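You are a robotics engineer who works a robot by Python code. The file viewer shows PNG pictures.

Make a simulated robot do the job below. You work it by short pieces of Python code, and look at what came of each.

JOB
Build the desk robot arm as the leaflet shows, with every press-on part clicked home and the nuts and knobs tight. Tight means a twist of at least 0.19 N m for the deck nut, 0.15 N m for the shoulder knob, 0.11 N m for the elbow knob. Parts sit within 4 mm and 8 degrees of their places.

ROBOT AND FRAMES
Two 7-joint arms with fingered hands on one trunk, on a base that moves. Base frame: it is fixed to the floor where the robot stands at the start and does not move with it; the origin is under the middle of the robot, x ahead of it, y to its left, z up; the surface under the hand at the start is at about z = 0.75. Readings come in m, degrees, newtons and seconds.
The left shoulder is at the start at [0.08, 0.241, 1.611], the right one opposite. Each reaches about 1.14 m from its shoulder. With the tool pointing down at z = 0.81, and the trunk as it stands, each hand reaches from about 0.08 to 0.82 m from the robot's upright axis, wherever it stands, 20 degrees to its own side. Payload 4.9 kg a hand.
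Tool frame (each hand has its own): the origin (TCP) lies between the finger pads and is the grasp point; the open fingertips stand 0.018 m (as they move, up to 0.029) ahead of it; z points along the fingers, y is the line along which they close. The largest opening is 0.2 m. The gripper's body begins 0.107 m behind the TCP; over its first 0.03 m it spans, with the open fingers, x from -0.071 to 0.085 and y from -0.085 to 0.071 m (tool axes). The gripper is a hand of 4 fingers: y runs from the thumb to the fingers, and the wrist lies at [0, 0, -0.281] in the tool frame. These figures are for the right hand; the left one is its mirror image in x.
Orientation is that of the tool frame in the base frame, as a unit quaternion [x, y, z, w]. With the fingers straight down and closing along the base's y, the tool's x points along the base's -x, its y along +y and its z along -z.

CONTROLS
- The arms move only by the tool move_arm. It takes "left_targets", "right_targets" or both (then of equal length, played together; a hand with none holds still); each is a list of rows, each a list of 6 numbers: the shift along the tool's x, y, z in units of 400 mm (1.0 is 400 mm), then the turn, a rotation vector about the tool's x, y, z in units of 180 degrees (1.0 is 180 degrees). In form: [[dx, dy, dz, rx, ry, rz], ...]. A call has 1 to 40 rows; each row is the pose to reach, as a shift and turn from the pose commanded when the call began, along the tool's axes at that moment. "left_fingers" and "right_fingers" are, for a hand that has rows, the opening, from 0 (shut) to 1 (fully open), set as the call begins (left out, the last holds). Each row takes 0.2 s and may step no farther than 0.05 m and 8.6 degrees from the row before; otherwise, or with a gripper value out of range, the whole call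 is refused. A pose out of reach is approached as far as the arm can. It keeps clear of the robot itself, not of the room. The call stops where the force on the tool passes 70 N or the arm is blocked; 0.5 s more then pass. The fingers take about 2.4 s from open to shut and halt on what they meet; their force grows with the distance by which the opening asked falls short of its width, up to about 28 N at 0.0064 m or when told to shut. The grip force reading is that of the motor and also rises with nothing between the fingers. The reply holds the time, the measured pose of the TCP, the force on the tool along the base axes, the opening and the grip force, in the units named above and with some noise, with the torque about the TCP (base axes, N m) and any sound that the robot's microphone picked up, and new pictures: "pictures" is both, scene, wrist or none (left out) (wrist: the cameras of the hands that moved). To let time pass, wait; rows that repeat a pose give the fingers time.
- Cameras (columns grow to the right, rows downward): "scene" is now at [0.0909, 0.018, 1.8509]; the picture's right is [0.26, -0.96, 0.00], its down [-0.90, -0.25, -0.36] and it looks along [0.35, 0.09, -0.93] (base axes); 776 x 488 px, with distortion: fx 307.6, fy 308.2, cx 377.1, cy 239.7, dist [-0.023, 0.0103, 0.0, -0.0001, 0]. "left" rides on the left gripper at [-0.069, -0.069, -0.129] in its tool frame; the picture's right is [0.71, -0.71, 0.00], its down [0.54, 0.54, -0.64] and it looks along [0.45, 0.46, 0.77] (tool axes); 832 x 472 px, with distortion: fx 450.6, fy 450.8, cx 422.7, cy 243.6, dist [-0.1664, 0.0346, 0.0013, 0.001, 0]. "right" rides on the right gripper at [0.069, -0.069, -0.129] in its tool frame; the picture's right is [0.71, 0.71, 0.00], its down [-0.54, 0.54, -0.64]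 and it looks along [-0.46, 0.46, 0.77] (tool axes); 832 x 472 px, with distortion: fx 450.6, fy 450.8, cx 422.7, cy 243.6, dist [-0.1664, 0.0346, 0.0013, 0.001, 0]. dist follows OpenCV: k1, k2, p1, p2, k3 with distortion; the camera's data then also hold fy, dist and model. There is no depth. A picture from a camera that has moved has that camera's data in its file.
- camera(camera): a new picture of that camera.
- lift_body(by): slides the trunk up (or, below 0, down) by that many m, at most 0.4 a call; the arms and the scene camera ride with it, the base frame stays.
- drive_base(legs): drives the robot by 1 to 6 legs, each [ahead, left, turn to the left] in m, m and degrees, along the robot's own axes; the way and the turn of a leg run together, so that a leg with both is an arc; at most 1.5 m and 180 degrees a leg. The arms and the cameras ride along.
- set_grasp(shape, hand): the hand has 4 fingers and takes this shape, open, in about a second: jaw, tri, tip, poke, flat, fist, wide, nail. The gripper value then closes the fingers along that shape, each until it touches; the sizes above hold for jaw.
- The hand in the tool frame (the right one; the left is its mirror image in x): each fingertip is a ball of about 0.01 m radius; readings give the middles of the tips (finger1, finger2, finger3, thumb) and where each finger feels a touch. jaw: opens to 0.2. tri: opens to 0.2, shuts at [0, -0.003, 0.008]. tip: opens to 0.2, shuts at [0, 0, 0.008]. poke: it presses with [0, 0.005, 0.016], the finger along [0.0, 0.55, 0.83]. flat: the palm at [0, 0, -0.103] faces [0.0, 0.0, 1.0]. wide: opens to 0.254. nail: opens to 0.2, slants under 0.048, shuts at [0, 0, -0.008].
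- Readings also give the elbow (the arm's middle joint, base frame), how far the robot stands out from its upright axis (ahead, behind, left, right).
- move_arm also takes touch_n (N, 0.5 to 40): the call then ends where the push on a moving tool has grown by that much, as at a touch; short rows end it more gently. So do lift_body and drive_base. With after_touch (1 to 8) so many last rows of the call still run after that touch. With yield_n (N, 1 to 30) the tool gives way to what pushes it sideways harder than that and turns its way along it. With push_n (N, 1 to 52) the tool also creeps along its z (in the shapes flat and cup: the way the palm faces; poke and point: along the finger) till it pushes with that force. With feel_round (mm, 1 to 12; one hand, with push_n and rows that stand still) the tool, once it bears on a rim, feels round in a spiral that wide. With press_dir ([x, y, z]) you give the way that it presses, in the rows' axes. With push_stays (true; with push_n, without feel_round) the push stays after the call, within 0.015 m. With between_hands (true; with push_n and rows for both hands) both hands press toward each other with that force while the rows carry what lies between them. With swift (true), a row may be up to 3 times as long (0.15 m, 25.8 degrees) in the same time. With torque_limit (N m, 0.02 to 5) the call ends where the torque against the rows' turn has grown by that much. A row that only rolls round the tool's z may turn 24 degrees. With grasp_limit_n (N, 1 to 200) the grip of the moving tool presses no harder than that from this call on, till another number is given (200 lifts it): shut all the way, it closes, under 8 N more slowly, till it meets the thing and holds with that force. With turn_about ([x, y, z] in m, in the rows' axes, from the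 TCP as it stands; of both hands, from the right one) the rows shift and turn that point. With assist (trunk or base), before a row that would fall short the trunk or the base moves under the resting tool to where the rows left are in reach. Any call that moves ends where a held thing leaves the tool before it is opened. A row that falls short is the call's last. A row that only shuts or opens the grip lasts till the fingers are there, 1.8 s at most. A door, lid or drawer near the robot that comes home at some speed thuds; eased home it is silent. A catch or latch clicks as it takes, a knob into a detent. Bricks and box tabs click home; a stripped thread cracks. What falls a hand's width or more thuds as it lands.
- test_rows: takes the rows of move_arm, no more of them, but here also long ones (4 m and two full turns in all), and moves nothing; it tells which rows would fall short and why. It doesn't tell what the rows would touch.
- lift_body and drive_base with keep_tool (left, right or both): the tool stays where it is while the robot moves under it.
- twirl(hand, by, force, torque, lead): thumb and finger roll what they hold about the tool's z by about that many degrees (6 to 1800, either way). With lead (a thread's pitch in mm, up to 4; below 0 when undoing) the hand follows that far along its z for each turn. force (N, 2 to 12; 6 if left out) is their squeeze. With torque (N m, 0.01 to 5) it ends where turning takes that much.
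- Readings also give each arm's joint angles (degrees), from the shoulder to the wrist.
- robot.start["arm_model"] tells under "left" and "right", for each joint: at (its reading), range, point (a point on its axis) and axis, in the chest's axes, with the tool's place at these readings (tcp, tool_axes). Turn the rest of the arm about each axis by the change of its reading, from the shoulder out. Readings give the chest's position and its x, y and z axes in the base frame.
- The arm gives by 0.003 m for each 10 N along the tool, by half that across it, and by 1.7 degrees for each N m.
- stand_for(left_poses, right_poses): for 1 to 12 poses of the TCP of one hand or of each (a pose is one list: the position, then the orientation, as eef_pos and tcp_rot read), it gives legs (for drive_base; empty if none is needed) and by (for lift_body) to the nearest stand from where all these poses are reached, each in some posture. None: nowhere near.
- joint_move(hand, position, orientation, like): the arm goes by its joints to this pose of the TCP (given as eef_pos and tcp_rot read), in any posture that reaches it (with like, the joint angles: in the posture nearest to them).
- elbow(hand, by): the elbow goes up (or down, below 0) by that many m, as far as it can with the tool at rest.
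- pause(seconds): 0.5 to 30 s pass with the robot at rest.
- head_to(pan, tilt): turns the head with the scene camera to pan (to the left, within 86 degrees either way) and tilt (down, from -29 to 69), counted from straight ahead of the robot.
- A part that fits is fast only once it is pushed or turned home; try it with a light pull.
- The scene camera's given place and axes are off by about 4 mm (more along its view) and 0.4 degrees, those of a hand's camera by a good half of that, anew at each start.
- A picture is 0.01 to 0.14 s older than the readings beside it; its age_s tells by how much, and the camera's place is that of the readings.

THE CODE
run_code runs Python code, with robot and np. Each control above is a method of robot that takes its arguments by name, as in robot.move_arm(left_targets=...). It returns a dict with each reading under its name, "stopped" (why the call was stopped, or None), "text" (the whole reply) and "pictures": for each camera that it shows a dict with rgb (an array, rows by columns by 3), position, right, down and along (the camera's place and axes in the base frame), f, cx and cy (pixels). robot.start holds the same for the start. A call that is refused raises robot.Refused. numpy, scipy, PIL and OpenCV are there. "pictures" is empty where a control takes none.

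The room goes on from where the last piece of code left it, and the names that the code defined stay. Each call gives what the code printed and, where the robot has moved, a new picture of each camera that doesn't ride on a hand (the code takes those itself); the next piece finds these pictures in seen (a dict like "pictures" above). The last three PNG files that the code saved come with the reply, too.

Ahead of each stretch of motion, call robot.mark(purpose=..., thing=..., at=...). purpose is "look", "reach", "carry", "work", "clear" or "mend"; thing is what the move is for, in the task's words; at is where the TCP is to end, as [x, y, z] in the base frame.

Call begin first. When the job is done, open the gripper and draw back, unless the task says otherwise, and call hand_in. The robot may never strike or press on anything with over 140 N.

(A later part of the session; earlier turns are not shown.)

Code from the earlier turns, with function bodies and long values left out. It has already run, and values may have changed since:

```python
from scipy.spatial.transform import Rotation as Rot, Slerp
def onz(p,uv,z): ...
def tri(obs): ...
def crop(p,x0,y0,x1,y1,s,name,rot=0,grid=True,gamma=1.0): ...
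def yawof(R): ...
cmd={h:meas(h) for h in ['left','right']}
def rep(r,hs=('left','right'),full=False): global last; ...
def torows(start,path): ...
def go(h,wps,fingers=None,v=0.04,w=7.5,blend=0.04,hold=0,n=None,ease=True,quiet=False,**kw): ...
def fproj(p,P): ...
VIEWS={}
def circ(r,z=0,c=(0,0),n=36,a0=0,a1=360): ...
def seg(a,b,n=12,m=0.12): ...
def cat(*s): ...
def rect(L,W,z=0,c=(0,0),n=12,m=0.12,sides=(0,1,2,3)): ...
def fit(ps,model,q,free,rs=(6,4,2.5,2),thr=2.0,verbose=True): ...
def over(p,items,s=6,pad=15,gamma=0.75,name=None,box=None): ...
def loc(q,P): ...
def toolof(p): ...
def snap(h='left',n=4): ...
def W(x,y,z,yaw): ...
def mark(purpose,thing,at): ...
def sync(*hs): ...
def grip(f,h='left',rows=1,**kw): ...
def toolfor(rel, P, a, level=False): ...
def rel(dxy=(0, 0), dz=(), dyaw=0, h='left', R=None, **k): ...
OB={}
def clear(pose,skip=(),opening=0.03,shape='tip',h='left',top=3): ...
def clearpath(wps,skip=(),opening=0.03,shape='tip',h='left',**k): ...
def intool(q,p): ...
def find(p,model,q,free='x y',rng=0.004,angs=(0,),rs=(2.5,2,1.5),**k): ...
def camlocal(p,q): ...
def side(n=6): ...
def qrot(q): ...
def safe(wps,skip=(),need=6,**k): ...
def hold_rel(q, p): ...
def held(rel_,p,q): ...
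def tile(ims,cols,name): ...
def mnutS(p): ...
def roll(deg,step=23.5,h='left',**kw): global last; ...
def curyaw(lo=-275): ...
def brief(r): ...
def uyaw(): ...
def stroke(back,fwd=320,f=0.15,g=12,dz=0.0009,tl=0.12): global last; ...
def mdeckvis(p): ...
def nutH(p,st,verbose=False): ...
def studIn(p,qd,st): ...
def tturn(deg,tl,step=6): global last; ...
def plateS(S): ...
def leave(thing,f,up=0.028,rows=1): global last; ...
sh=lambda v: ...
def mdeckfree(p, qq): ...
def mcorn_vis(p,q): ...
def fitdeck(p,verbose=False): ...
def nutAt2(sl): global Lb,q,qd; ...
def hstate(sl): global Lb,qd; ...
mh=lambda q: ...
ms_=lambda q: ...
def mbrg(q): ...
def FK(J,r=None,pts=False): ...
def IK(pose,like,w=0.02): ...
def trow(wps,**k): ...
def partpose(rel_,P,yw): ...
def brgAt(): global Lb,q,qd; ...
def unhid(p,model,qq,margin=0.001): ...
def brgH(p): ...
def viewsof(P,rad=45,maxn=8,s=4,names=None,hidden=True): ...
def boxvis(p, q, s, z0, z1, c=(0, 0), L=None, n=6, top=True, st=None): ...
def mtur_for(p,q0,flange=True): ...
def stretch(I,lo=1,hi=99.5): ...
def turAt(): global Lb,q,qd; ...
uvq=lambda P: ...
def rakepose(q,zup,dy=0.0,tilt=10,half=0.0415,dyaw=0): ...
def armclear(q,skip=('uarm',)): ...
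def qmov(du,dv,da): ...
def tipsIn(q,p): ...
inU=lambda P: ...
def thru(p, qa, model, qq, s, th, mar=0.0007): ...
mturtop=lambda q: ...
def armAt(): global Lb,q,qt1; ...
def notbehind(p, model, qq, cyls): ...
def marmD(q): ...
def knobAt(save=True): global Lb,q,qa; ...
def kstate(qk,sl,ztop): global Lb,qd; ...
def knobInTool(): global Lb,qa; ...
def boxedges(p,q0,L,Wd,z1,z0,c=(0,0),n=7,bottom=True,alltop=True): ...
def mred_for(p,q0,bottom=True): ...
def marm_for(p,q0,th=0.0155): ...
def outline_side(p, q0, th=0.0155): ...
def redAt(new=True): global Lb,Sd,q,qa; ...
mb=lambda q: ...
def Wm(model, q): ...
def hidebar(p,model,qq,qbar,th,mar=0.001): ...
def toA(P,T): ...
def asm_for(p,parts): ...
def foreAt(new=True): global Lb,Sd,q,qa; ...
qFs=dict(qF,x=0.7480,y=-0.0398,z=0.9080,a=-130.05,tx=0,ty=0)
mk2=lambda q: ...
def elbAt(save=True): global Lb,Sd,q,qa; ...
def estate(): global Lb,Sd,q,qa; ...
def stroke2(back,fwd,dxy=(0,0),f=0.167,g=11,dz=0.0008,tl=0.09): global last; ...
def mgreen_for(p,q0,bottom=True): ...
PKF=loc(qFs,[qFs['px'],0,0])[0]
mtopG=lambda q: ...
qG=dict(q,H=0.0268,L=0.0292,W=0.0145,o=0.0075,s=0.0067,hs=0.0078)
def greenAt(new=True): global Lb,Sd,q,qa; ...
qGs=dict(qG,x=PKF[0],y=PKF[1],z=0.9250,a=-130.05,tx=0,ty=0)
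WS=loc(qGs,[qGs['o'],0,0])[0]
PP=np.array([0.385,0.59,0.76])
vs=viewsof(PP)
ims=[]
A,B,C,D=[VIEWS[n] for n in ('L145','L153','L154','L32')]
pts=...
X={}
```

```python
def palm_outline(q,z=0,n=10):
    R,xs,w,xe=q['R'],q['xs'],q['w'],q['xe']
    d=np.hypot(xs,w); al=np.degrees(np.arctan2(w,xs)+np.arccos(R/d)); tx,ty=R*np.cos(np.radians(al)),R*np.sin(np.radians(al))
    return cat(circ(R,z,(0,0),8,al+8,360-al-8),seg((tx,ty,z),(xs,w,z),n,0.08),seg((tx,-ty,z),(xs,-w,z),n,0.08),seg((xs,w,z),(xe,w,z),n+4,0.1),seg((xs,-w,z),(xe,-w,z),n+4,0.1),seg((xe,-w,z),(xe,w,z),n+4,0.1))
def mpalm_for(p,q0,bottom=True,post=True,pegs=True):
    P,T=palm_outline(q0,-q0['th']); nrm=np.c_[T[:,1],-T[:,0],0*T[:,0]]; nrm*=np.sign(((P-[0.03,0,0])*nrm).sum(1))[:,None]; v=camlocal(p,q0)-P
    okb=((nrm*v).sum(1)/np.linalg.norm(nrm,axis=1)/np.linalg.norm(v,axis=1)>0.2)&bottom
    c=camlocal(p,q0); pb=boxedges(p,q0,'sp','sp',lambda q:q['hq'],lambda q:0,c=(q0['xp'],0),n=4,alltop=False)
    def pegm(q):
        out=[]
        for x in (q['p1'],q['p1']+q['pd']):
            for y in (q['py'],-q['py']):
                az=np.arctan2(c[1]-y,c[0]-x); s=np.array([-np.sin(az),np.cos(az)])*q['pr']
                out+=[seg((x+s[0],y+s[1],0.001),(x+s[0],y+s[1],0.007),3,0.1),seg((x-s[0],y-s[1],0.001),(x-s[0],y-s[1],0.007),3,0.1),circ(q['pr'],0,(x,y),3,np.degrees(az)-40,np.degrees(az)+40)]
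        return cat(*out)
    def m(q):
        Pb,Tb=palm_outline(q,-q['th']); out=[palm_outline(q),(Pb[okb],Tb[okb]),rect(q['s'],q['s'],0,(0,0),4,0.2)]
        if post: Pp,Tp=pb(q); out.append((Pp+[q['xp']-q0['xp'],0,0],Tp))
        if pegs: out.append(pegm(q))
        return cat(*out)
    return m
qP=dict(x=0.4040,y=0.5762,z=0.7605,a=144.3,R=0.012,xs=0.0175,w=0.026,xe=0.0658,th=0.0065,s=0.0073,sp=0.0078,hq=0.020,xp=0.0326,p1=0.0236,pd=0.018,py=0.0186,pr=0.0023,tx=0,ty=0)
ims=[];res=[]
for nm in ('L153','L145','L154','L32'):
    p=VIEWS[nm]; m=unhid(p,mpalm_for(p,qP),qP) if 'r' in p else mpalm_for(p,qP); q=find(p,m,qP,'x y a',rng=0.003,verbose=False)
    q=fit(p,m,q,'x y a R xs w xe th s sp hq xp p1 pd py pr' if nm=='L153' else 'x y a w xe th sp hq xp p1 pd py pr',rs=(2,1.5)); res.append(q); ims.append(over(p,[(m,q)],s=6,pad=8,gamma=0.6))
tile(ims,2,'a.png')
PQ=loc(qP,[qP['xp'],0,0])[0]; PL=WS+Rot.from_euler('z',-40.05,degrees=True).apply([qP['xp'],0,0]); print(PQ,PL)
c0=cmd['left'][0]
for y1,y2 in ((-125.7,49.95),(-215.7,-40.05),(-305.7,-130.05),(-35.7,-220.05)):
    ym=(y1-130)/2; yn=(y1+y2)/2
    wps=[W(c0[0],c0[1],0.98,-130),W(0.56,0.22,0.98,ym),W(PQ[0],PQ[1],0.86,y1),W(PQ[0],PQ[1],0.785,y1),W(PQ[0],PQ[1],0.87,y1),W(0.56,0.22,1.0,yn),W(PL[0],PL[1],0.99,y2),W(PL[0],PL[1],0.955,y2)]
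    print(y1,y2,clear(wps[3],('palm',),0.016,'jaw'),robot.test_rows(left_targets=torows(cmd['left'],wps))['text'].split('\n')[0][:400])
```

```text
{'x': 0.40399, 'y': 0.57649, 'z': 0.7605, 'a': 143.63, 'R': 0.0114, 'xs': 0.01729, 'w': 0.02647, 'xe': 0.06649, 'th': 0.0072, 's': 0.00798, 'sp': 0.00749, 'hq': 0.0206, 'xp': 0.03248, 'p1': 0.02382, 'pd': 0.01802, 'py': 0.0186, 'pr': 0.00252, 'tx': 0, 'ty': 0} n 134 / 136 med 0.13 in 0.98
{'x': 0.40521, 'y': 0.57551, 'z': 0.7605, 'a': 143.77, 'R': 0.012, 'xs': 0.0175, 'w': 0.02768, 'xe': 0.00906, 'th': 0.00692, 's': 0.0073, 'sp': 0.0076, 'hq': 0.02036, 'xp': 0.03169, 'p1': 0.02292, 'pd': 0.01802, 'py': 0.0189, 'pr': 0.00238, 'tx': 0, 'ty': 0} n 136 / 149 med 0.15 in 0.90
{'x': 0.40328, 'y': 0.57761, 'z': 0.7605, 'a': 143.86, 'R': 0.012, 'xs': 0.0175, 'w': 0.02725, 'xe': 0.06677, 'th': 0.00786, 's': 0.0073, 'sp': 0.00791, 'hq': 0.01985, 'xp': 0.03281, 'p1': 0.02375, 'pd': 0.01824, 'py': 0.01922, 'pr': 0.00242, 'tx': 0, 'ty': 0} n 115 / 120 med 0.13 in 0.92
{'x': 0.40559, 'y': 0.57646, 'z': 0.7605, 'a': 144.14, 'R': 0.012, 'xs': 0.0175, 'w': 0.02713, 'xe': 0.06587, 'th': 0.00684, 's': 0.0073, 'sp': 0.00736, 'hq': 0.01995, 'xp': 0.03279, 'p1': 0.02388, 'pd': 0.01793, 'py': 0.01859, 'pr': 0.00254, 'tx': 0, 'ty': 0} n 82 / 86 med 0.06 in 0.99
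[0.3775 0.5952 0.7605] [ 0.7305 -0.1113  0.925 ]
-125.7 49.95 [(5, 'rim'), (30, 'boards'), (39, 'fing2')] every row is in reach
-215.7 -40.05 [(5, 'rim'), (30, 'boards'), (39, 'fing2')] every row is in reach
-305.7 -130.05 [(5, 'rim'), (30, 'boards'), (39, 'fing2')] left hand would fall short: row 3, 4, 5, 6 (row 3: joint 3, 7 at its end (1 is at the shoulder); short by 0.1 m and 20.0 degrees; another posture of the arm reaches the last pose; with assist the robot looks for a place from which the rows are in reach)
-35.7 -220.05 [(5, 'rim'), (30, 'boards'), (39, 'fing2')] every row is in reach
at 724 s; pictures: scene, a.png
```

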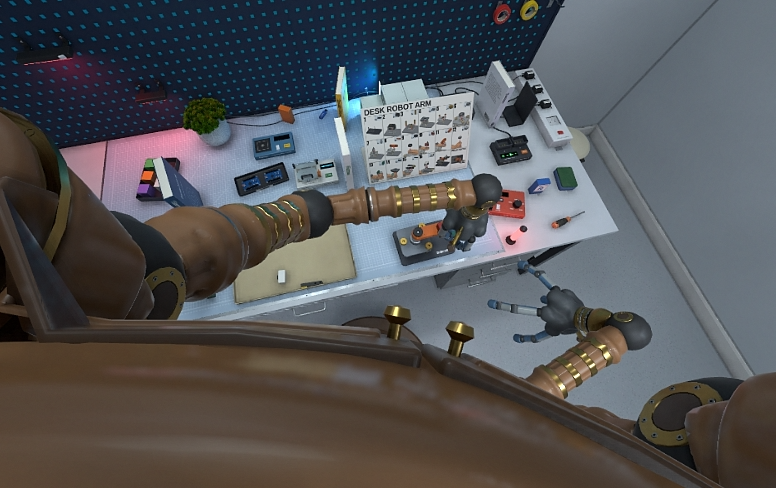

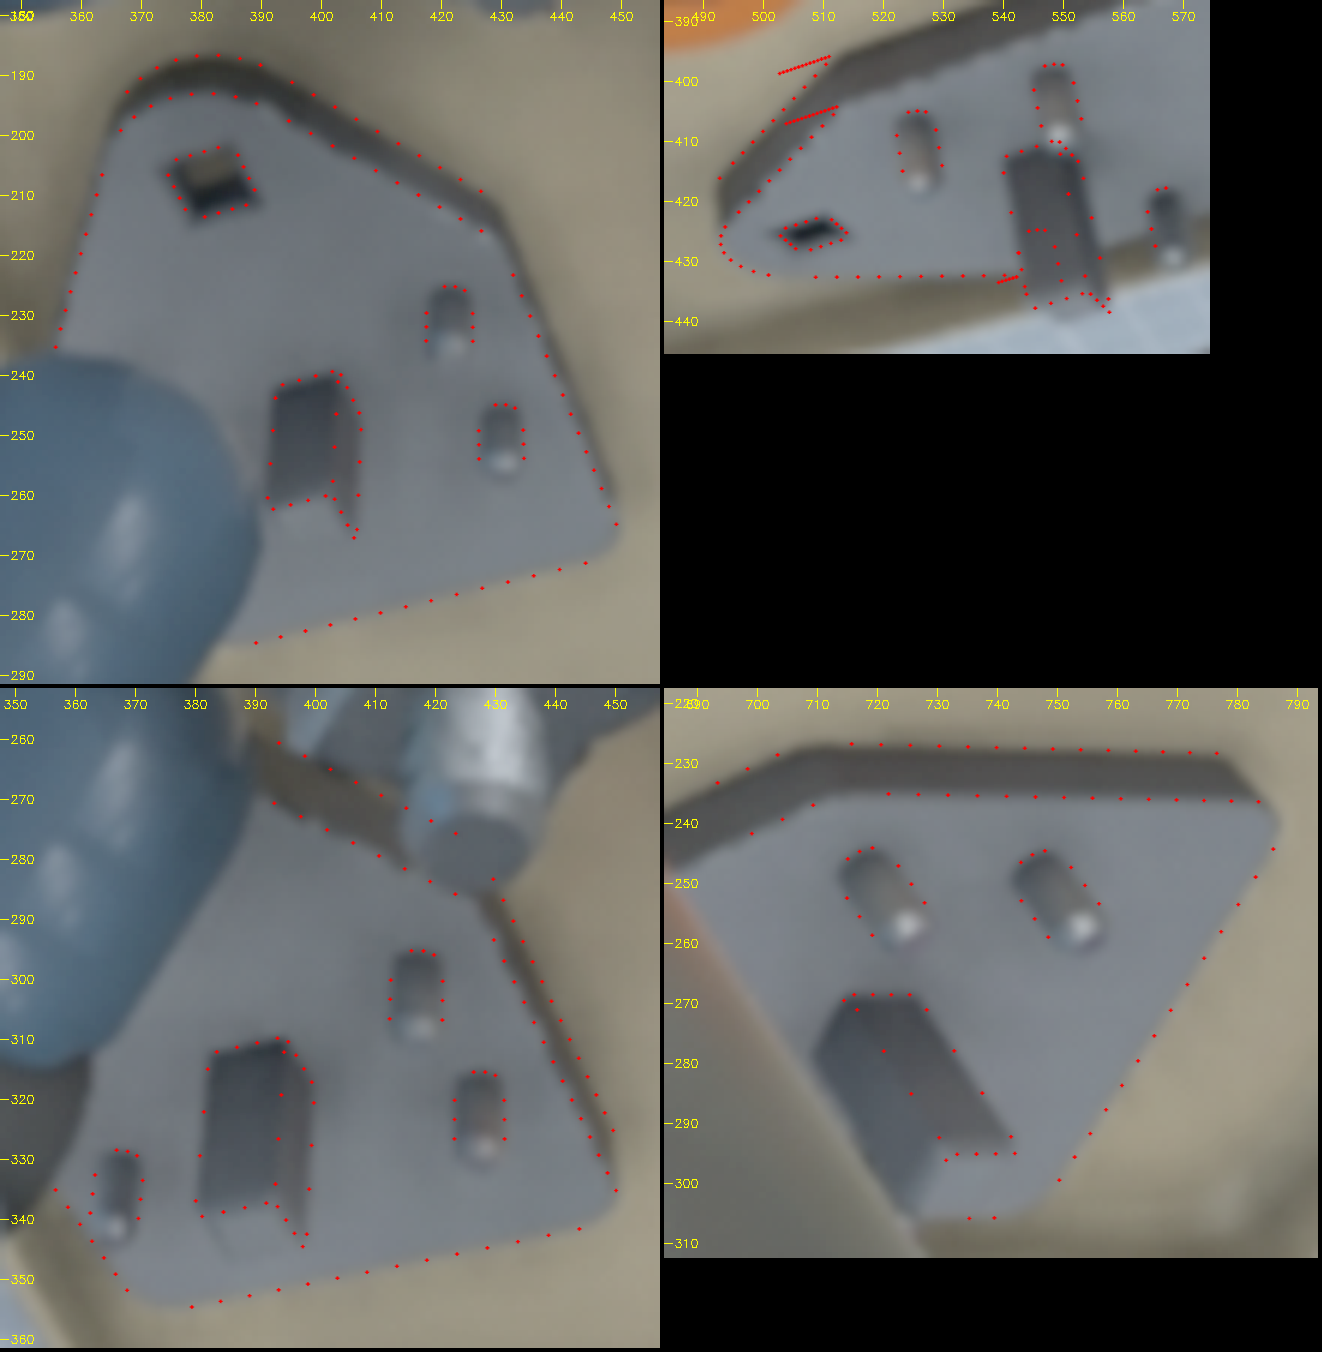

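```python
qP=dict(qP,a=143.8,R=0.0114,xs=0.0173,w=0.0267,xe=0.0664,th=0.007,s=0.0079,sp=0.0076,hq=0.0203,xp=0.0326,p1=0.0238,pd=0.018,py=0.0187,pr=0.0025,z=0.7607)
PQ=loc(qP,[qP['xp'],0,0])[0]; c0=cmd['left'][0]
wp=[W(c0[0],c0[1],0.975,-130),W(0.57,0.17,0.97,-88),W(0.395,0.555,0.875,-40),W(PQ[0],PQ[1],0.812,-36.2)]
print(trow(wp)); print(clearpath(wp,skip=('fore','knobS','green'),opening=0.034,shape='jaw'))
up=leave('green wrist servo',0.17,up=0.045); wp[0]=up
safe(wp,skip=('fore','knobS','green','red'),opening=0.034,shape='jaw',need=8)
mark('reach','palm plate',wp[-1][0]); r=go('left',wp,v=0.045,blend=0.025); print(r['left_joint angles'],r['left_elbow'])
Lb=snap(); m=unhid(Lb,mpalm_for(Lb,qP),qP); q=find(Lb,m,qP,'x y a',rng=0.005,angs=(-2,0,2)); m=unhid(Lb,mpalm_for(Lb,q),q); q=fit(Lb,m,q,'x y z a',rs=(2,1.5))
print(tipsIn(q,Lb)); Sd=side(12); tile([over(Lb,[(m,q)],s=5,pad=25,gamma=0.6),crop(Sd,335,280,420,345,10,None,rot=180,gamma=0.7)],2,'a.png')
```

```text
(23, 'every row is in reach')
[(13, 'red'), (14, 'palm'), (28, 'rim'), (41, 'boards')]
clearance [(14, 'palm'), (28, 'rim'), (41, 'boards'), (47, 'uarm')]
t 731.1 stopped: None
left [0.3757 0.594  0.8091] yaw -36.25 z [ 0.0026 -0.005  -1.    ] F [-0.6, -0.4, 0.4] M [0.01, 0.01, 0.01] open 0.034 grip 0.1
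  > left joints allow a turn about the tool's z of: [170.0, -180.0]
[72.1, 10.7, -32.4, 74.1, 5.9, -83.2, -7.2] [0.1805, 0.2375, 1.1826]
L218 [0.3765 0.5939 0.8109] yaw -36.10 z [ 0.0003 -0.0032]
{'x': 0.40434, 'y': 0.57479, 'z': 0.7607, 'a': 143.5, 'R': 0.0114, 'xs': 0.0173, 'w': 0.0267, 'xe': 0.0664, 'th': 0.007, 's': 0.0079, 'sp': 0.0076, 'hq': 0.0203, 'xp': 0.0326, 'p1': 0.0238, 'pd': 0.018, 'py': 0.0187, 'pr': 0.0025, 'tx': 0, 'ty': 0} n 88 / 126 med 0.24 in 0.84
{'x': 0.4043, 'y': 0.57436, 'z': 0.76174, 'a': 143.36, 'R': 0.0114, 'xs': 0.0173, 'w': 0.0267, 'xe': 0.0664, 'th': 0.007, 's': 0.0079, 'sp': 0.0076, 'hq': 0.0203, 'xp': 0.0326, 'p1': 0.0238, 'pd': 0.018, 'py': 0.0187, 'pr': 0.0025, 'tx': 0, 'ty': 0} n 91 / 126 med 0.24 in 0.81
[[  8.3   2.1  41. ]
 [ 35.7 -25.4  41.9]
 [ 59.8   1.6  41. ]
 [ 34.4  28.5  41.6]]
at 731 s; pictures: scene, a.png
```

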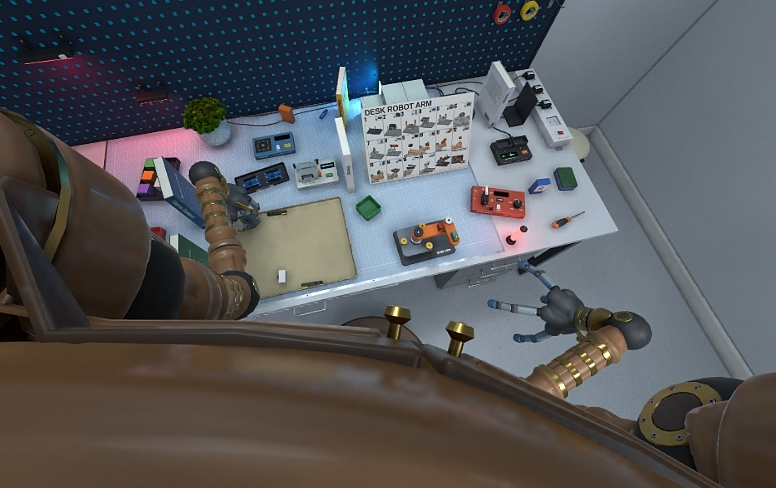

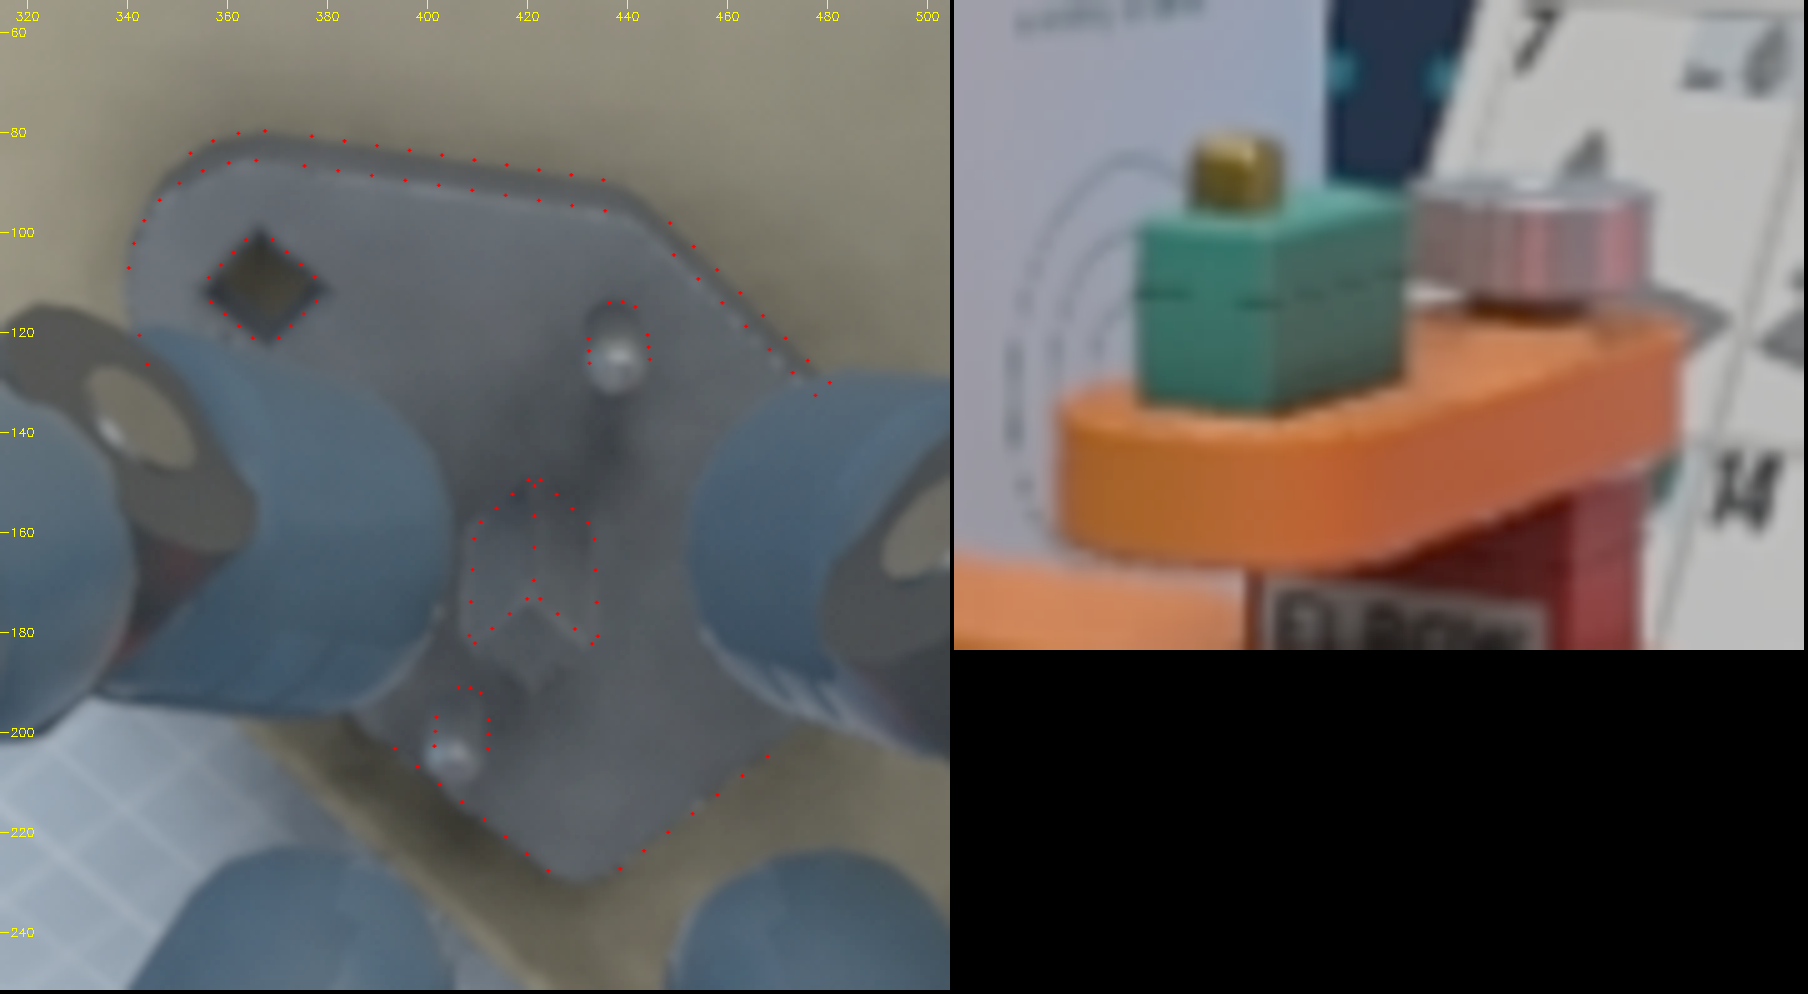

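```python
q=fit(Lb,m,dict(q,z=0.7610),'x y a R xs w xe s xp p1 py sp',rs=(2.5,2,1.5)); qP1=dict(q)
T=tipsIn(q,Lb)/1000; d=qrot(q).apply([q['xp']-T[:,0].mean(),-T[:,1].mean(),0]); print(d*1000)
sync('left'); p0=cmd['left'][0]; mark('reach','palm plate',[PQ[0],PQ[1],0.786])
r=rel(d[:2],[-0.008,0.7850-p0[2]],dyaw=(q['a']-180-yawof(toolof(Lb)[1])),v=0.004,blend=0.004,fingers=0.085,touch_n=2.0)
Lb=snap(); m=unhid(Lb,mpalm_for(Lb,qP1,post=False),qP1); q=find(Lb,m,qP1,'x y z a',rng=0.003); print(tipsIn(q,Lb)); over(Lb,[(m,q)],s=5,pad=25,gamma=0.6,name='a.png')
```

```text
{'x': 0.40435, 'y': 0.57466, 'z': 0.761, 'a': 143.27, 'R': 0.01137, 'xs': 0.01751, 'w': 0.02691, 'xe': 0.0665, 'th': 0.007, 's': 0.00795, 'sp': 0.00801, 'hq': 0.0203, 'xp': 0.03205, 'p1': 0.02354, 'pd': 0.018, 'py': 0.01899, 'pr': 0.0025, 'tx': 0, 'ty': 0} n 90 / 126 med 0.19 in 0.91
[3.114 0.203 0.   ]
t 733.7 stopped: stopped in row 9 (left hand): the force on the tool changed by as much as was asked; the commanded pose now lies on the row's line, as far along as the tool got
left [0.3793 0.5966 0.7867] yaw -36.73 z [ 0.0025 -0.0051 -1.    ] F [0.1, -1.7, 2.2] M [0.02, -0.04, 0.02] open 0.0181 grip 0.0
  > left_touch: [-, [0.0027, 0.0171, 0.0138], -, -]
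  > left joints allow a turn about the tool's z of: [210.0, -180.0]
  > stopped in row 9 (left hand): the force on the tool changed by as much as was asked; the commanded pose now lies on the row's line, as far along as the tool got
L219 [0.3803 0.5953 0.7873] yaw -36.72 z [-0.0003 -0.0044]
{'x': 0.40453, 'y': 0.57379, 'z': 0.76347, 'a': 142.91, 'R': 0.01137, 'xs': 0.01751, 'w': 0.02691, 'xe': 0.0665, 'th': 0.007, 's': 0.00795, 'sp': 0.00801, 'hq': 0.0203, 'xp': 0.03205, 'p1': 0.02354, 'pd': 0.018, 'py': 0.01899, 'pr': 0.0025, 'tx': 0, 'ty': 0} n 61 / 74 med 0.33 in 0.87
[[ 14.7  -3.4  15.8]
 [ 32.1 -20.4  15.7]
 [ 50.4  -2.1  15.8]
 [ 31.8  15.5  16.9]]
at 734 s; pictures: scene, a.png
```

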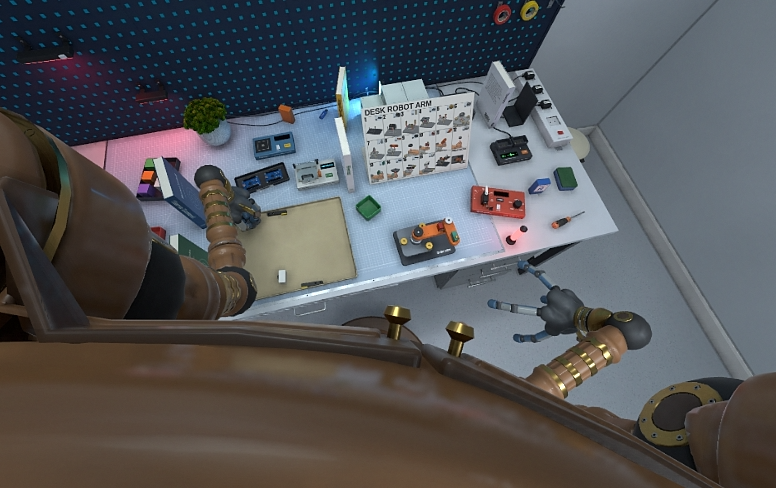

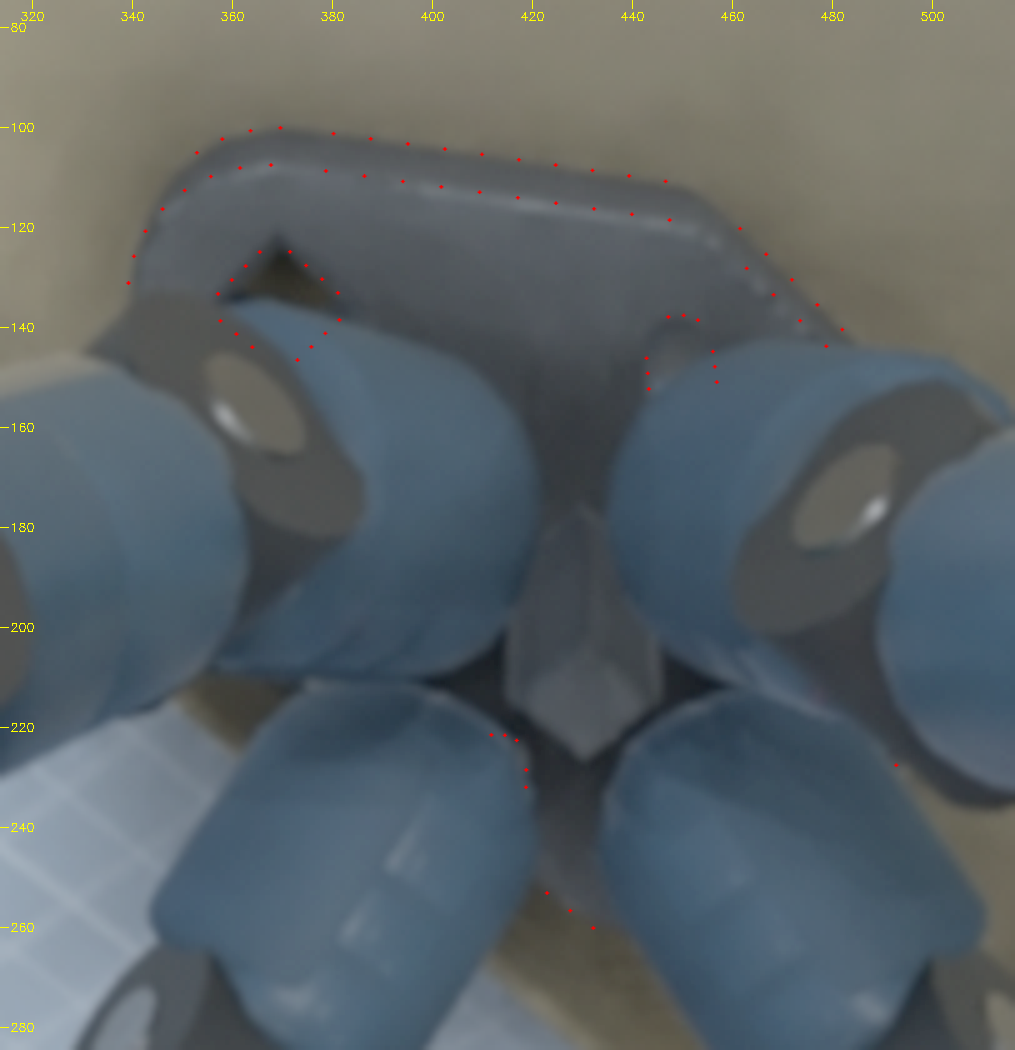

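```python
r=grip(0.0,rows=2,grasp_limit_n=14); print(r['left_fingertips']); sync('left')
La=snap(); m=unhid(La,mpalm_for(La,qP1,post=False),qP1); qa_=find(La,m,dict(qP1,z=0.762),'x y z a',rng=0.003); print(tipsIn(qa_,La)); over(La,[(m,qa_)],s=5,pad=25,gamma=0.6,name='a.png')
```

```text
t 734.6 stopped: None
left [0.3794 0.5969 0.787 ] yaw -36.73 z [ 0.0025 -0.0051 -1.    ] F [0.0, 0.2, 2.9] M [-0.01, 0.01, -0.02] open 0.006 grip 6.1
  > left_mean force: [0.27, -0.13, 1.78]
  > left_touch: [[-0.0038, -0.0012, 0.0087], [0.0013, 0.003, 0.0099], [0.0052, 0.0006, 0.0097], -]
  > right_mean force: [0.11, -0.18, -0.05]
  > left joints allow a turn about the tool's z of: [210.0, -180.0]
[[-0.0127, -0.0008, 0.0099], [0.0004, 0.0106, 0.0096], [0.0125, -0.0002, 0.0079], [0.0008, -0.0168, 0.0086]]
L220 [0.3803 0.5953 0.7873] yaw -36.71 z [-0.0007 -0.0048]
{'x': 0.40352, 'y': 0.57426, 'z': 0.76172, 'a': 142.18, 'R': 0.01137, 'xs': 0.01751, 'w': 0.02691, 'xe': 0.0665, 'th': 0.007, 's': 0.00795, 'sp': 0.00801, 'hq': 0.0203, 'xp': 0.03205, 'p1': 0.02354, 'pd': 0.018, 'py': 0.01899, 'pr': 0.0025, 'tx': 0, 'ty': 0} n 64 / 71 med 0.28 in 0.88
[[ 18.9  -1.5  15.8]
 [ 32.2 -12.6  16. ]
 [ 44.1  -1.6  17.7]
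 [ 32.1  14.8  17.1]]
at 735 s; pictures: scene, a.png
```

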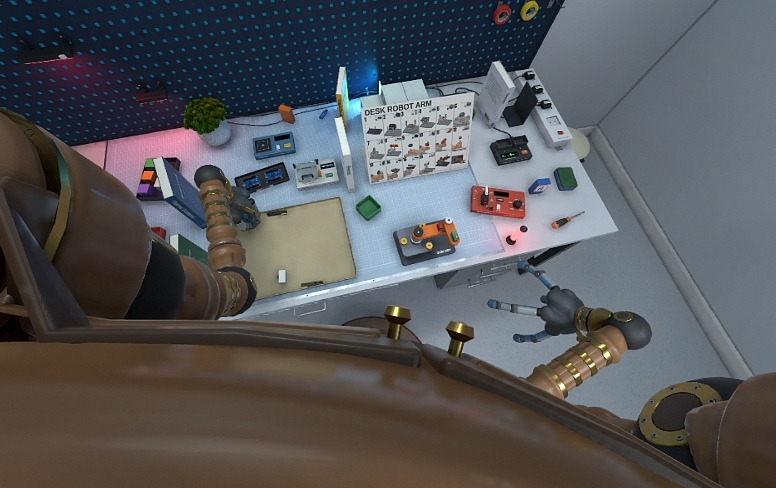

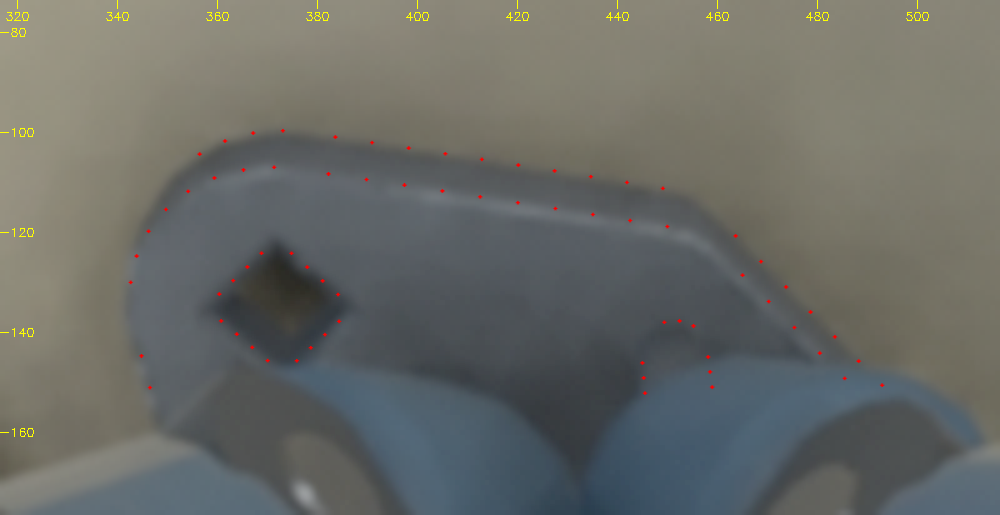

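```python
r=robot.pause(seconds=0.6); rep(r,['left']); print(r['left_fingertips'])
La=snap(); crop(La,320,90,530,300,5,'a.png',gamma=0.6)
```

```text
t 735.3 stopped: None
left [0.3795 0.595  0.7841] yaw -36.73 z [ 0.0025 -0.0051 -1.    ] F [0.0, 0.2, 0.0] M [-0.01, 0.03, 0.0] open 0.008 grip 14.1
  > left_mean force: [0.4, -0.16, 0.06]
  > left_touch: [[-0.0025, -0.0012, 0.008], [0.0003, 0.0026, 0.0068], [0.0054, -0.0015, 0.0082], [0.0005, -0.0055, 0.0072]]
  > right_mean force: [0.1, -0.12, -0.04]
[[-0.0098, -0.0016, 0.0085], [0.0, 0.0088, 0.0075], [0.0118, 0.0001, 0.0073], [0.0006, -0.0126, 0.0076]]
L221 [0.3802 0.5953 0.7867] yaw -36.72 z [-0.0007 -0.0051]
at 735 s; pictures: scene, a.png
```

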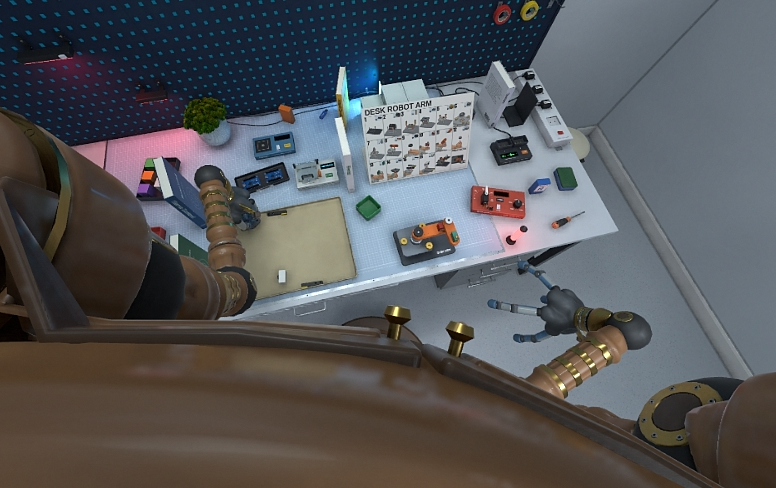

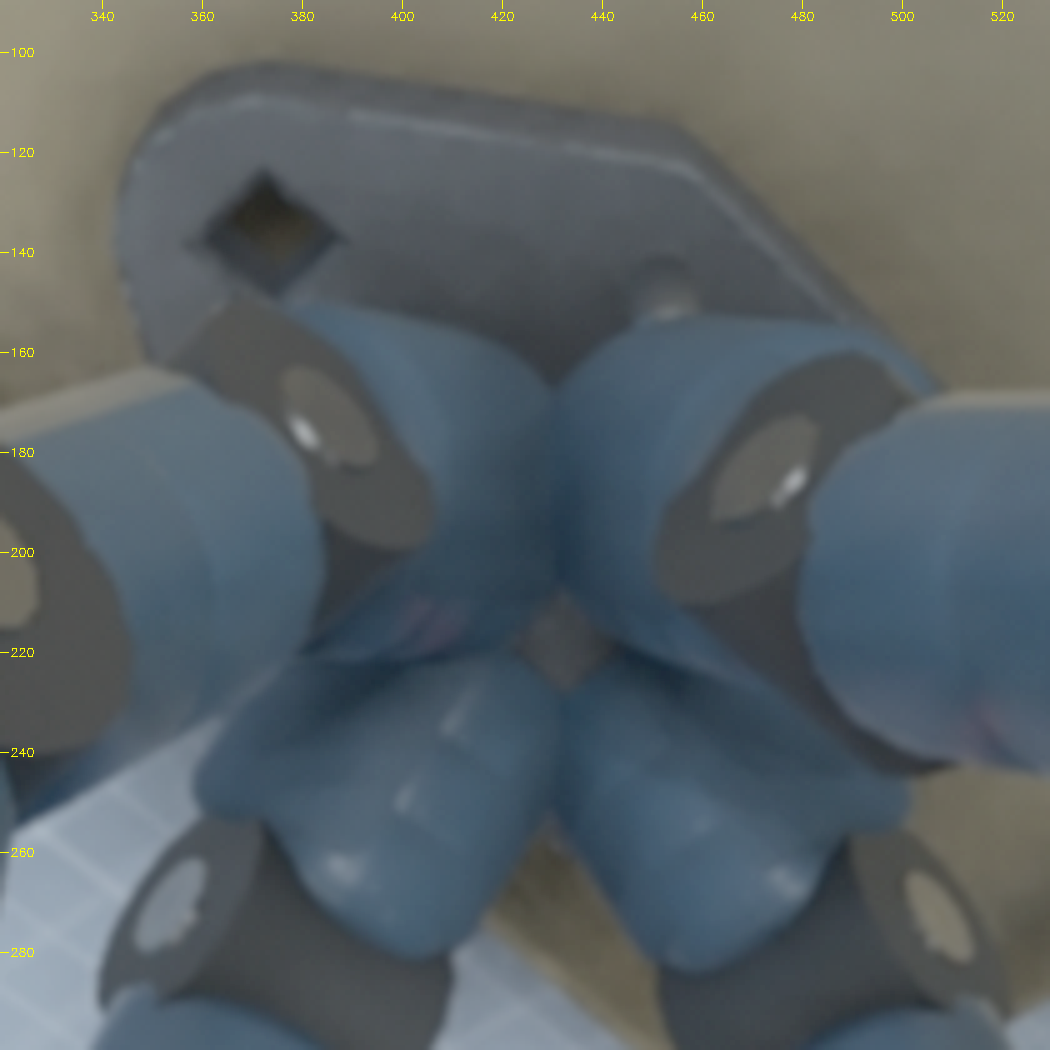

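```python
m=unhid(La,mpalm_for(La,qP1,post=False,pegs=False),qa_,0.002); qa_=find(La,m,dict(qa_,z=0.7615),'x y a',rng=0.002); relP0=hold_rel(qa_,La); print(relP0[0]*1000)
sync('left'); mark('carry','palm plate',[PL[0],PL[1],0.97]); r=rel((0,0),[0.02],v=0.008)
Lb=snap(); q=held(relP0,Lb,qP1); m2=unhid(Lb,mpalm_for(Lb,q,post=False,pegs=False),q,0.002); q=fit(Lb,m2,q,'x y a',rs=(2.5,2,1.5)); print(intool(q,Lb)*1000)
tile([over(La,[(m,qa_)],s=5,box=(330,90,520,240),gamma=0.6),over(Lb,[(m2,q)],s=5,box=(330,90,520,240),gamma=0.6)],2,'a.png')
```

```text
{'x': 0.40306, 'y': 0.57477, 'z': 0.7615, 'a': 142.58, 'R': 0.01137, 'xs': 0.01751, 'w': 0.02691, 'xe': 0.0665, 'th': 0.007, 's': 0.00795, 'sp': 0.00801, 'hq': 0.0203, 'xp': 0.03205, 'p1': 0.02354, 'pd': 0.018, 'py': 0.01899, 'pr': 0.0025, 'tx': 0, 'ty': 0} n 59 / 59 med 0.25 in 0.97
[-30.5232  -2.6728  25.3081]
t 736.5 stopped: None
left [0.3781 0.5956 0.8056] yaw -36.73 z [ 0.0006 -0.0044 -1.    ] F [1.2, -0.2, 0.2] M [-0.01, 0.01, -0.02] open 0.008 grip 13.8
  > left_touch: [[-0.0033, -0.001, 0.0066], [-0.0001, 0.0025, 0.0078], [0.0045, -0.0009, 0.0085], [-0.0001, -0.0061, 0.0072]]
  > left joints allow a turn about the tool's z of: [170.0, -180.0]
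L222 [0.3804 0.5955 0.8046] yaw -36.79 z [ 0.0012 -0.0051]
{'x': 0.40275, 'y': 0.57485, 'z': np.float64(0.77942), 'a': 142.03, 'R': 0.01137, 'xs': 0.01751, 'w': 0.02691, 'xe': 0.0665, 'th': 0.007, 's': 0.00795, 'sp': 0.00801, 'hq': 0.0203, 'xp': 0.03205, 'p1': 0.02354, 'pd': 0.018, 'py': 0.01899, 'pr': 0.0025, 'tx': np.float64(-0.0), 'ty': np.float64(-0.11)} n 40 / 57 med 0.24 in 0.90
[-30.1862  -3.0489  25.308 ]
at 737 s; pictures: scene, a.png
```

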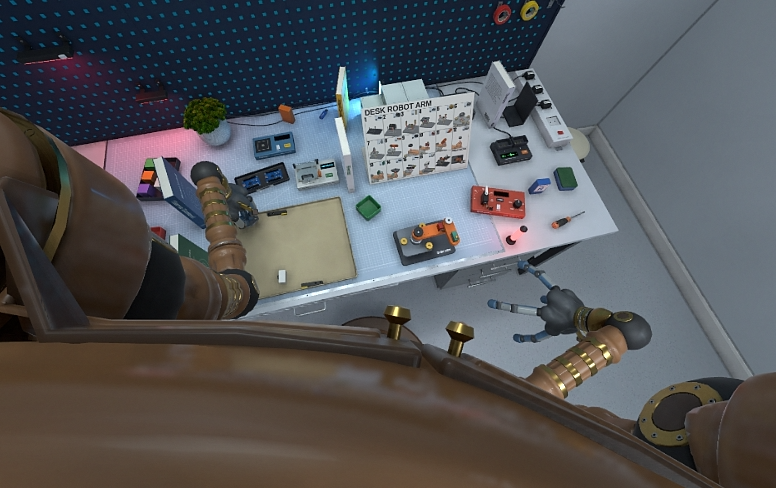

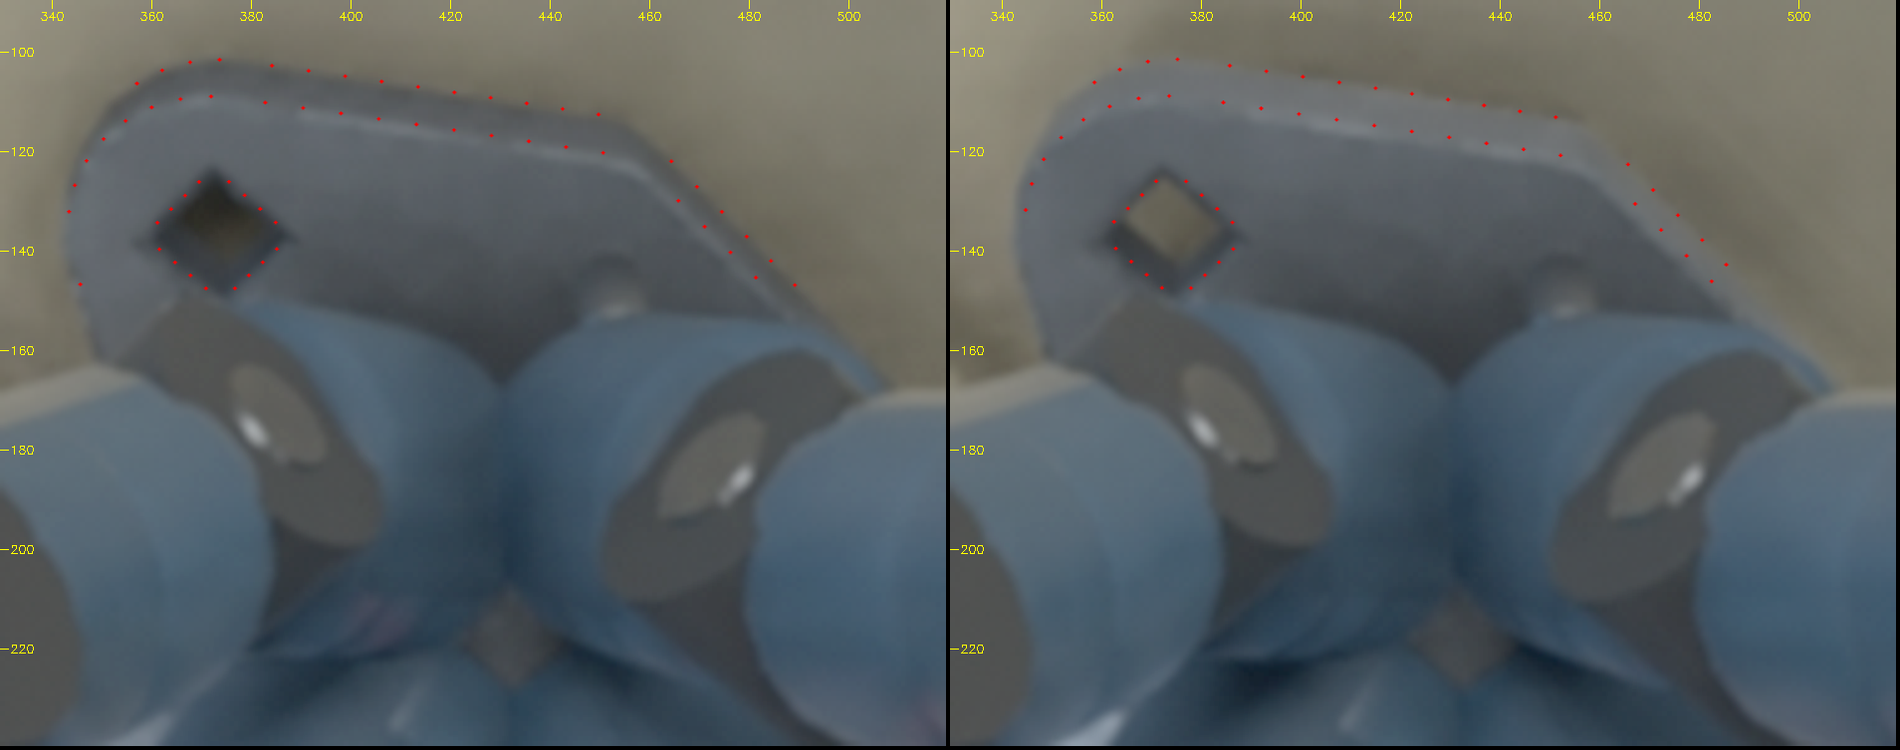

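```python
relP=relP0; qP=dict(qP1); OB.pop('palm',None)
end=toolfor(relP,[WS[0],WS[1],0.9328+0.007+0.007],-40.05); ye=yawof(end[1]); ye=ye-360 if ye>0 else ye; print(end[0],ye)
p0=cmd['left'][0]
wp=[W(p0[0]+0.01,p0[1]-0.025,0.89,-45),W(0.55,0.22,1.0,-125),W(0.70,-0.07,1.02,-200),(end[0]+[0,0,0.025],end[1]),end]
print(trow(wp)); safe(wp,opening=0.008,shape='jaw',need=5)
r=go('left',wp,v=0.04,blend=0.04); print(r['left_joint angles'],r['left_elbow'])
Lb=snap(); Sd=side(); uv=fproj(Sd,[WS[0],WS[1],0.935])[0].astype(int); q=held(relP,Lb,qP)
mp=unhid(Lb,mpalm_for(Lb,q,post=False,pegs=False),q,0.002); mg=mgreen_for(Lb,qGs,False)
tile([over(Lb,[(mp,q),(mg,qGs),(marmD,qFs)],s=4,box=(280,20,540,240),gamma=0.7),over(Sd,[(mpalm_for(Sd,q),q),(mgreen_for(Sd,qGs,False),qGs)],s=8,box=(uv[0]-75,uv[1]-35,uv[0]+30,uv[1]+45))],2,'a.png')
```

```text
[ 0.7275 -0.1117  0.9721] -219.34400883526166
(29, 'left hand would fall short: row 27, 28, 29 (row 27: the arm would meet the other arm; short by 0.002 m and 40.0 degrees; another posture of the arm re')
clearance [(22, 'green'), (29, 'rim'), (45, 'fore'), (49, 'boards')]
t 743.5 stopped: None
left [ 0.7286 -0.1124  0.97  ] yaw 140.74 z [-0.0005  0.0044 -1.    ] F [0.1, 0.7, 0.2] M [0.02, -0.03, -0.03] open 0.008 grip 14.0
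  > left_touch: [[-0.0034, -0.0005, 0.0082], [-0.0003, 0.0012, 0.0073], [0.0054, 0.0002, 0.0077], [-0.0007, -0.0056, 0.0067]]
  > left joints allow a turn about the tool's z of: [110.0, -280.0]
[0.4, 34.7, -69.3, 81.2, 32.0, -94.3, -81.9] [0.427, 0.1761, 1.2573]
L223 [ 0.7268 -0.1115  0.9703] yaw 140.69 z [0.0006 0.0039]
at 743 s; pictures: scene, a.png
```

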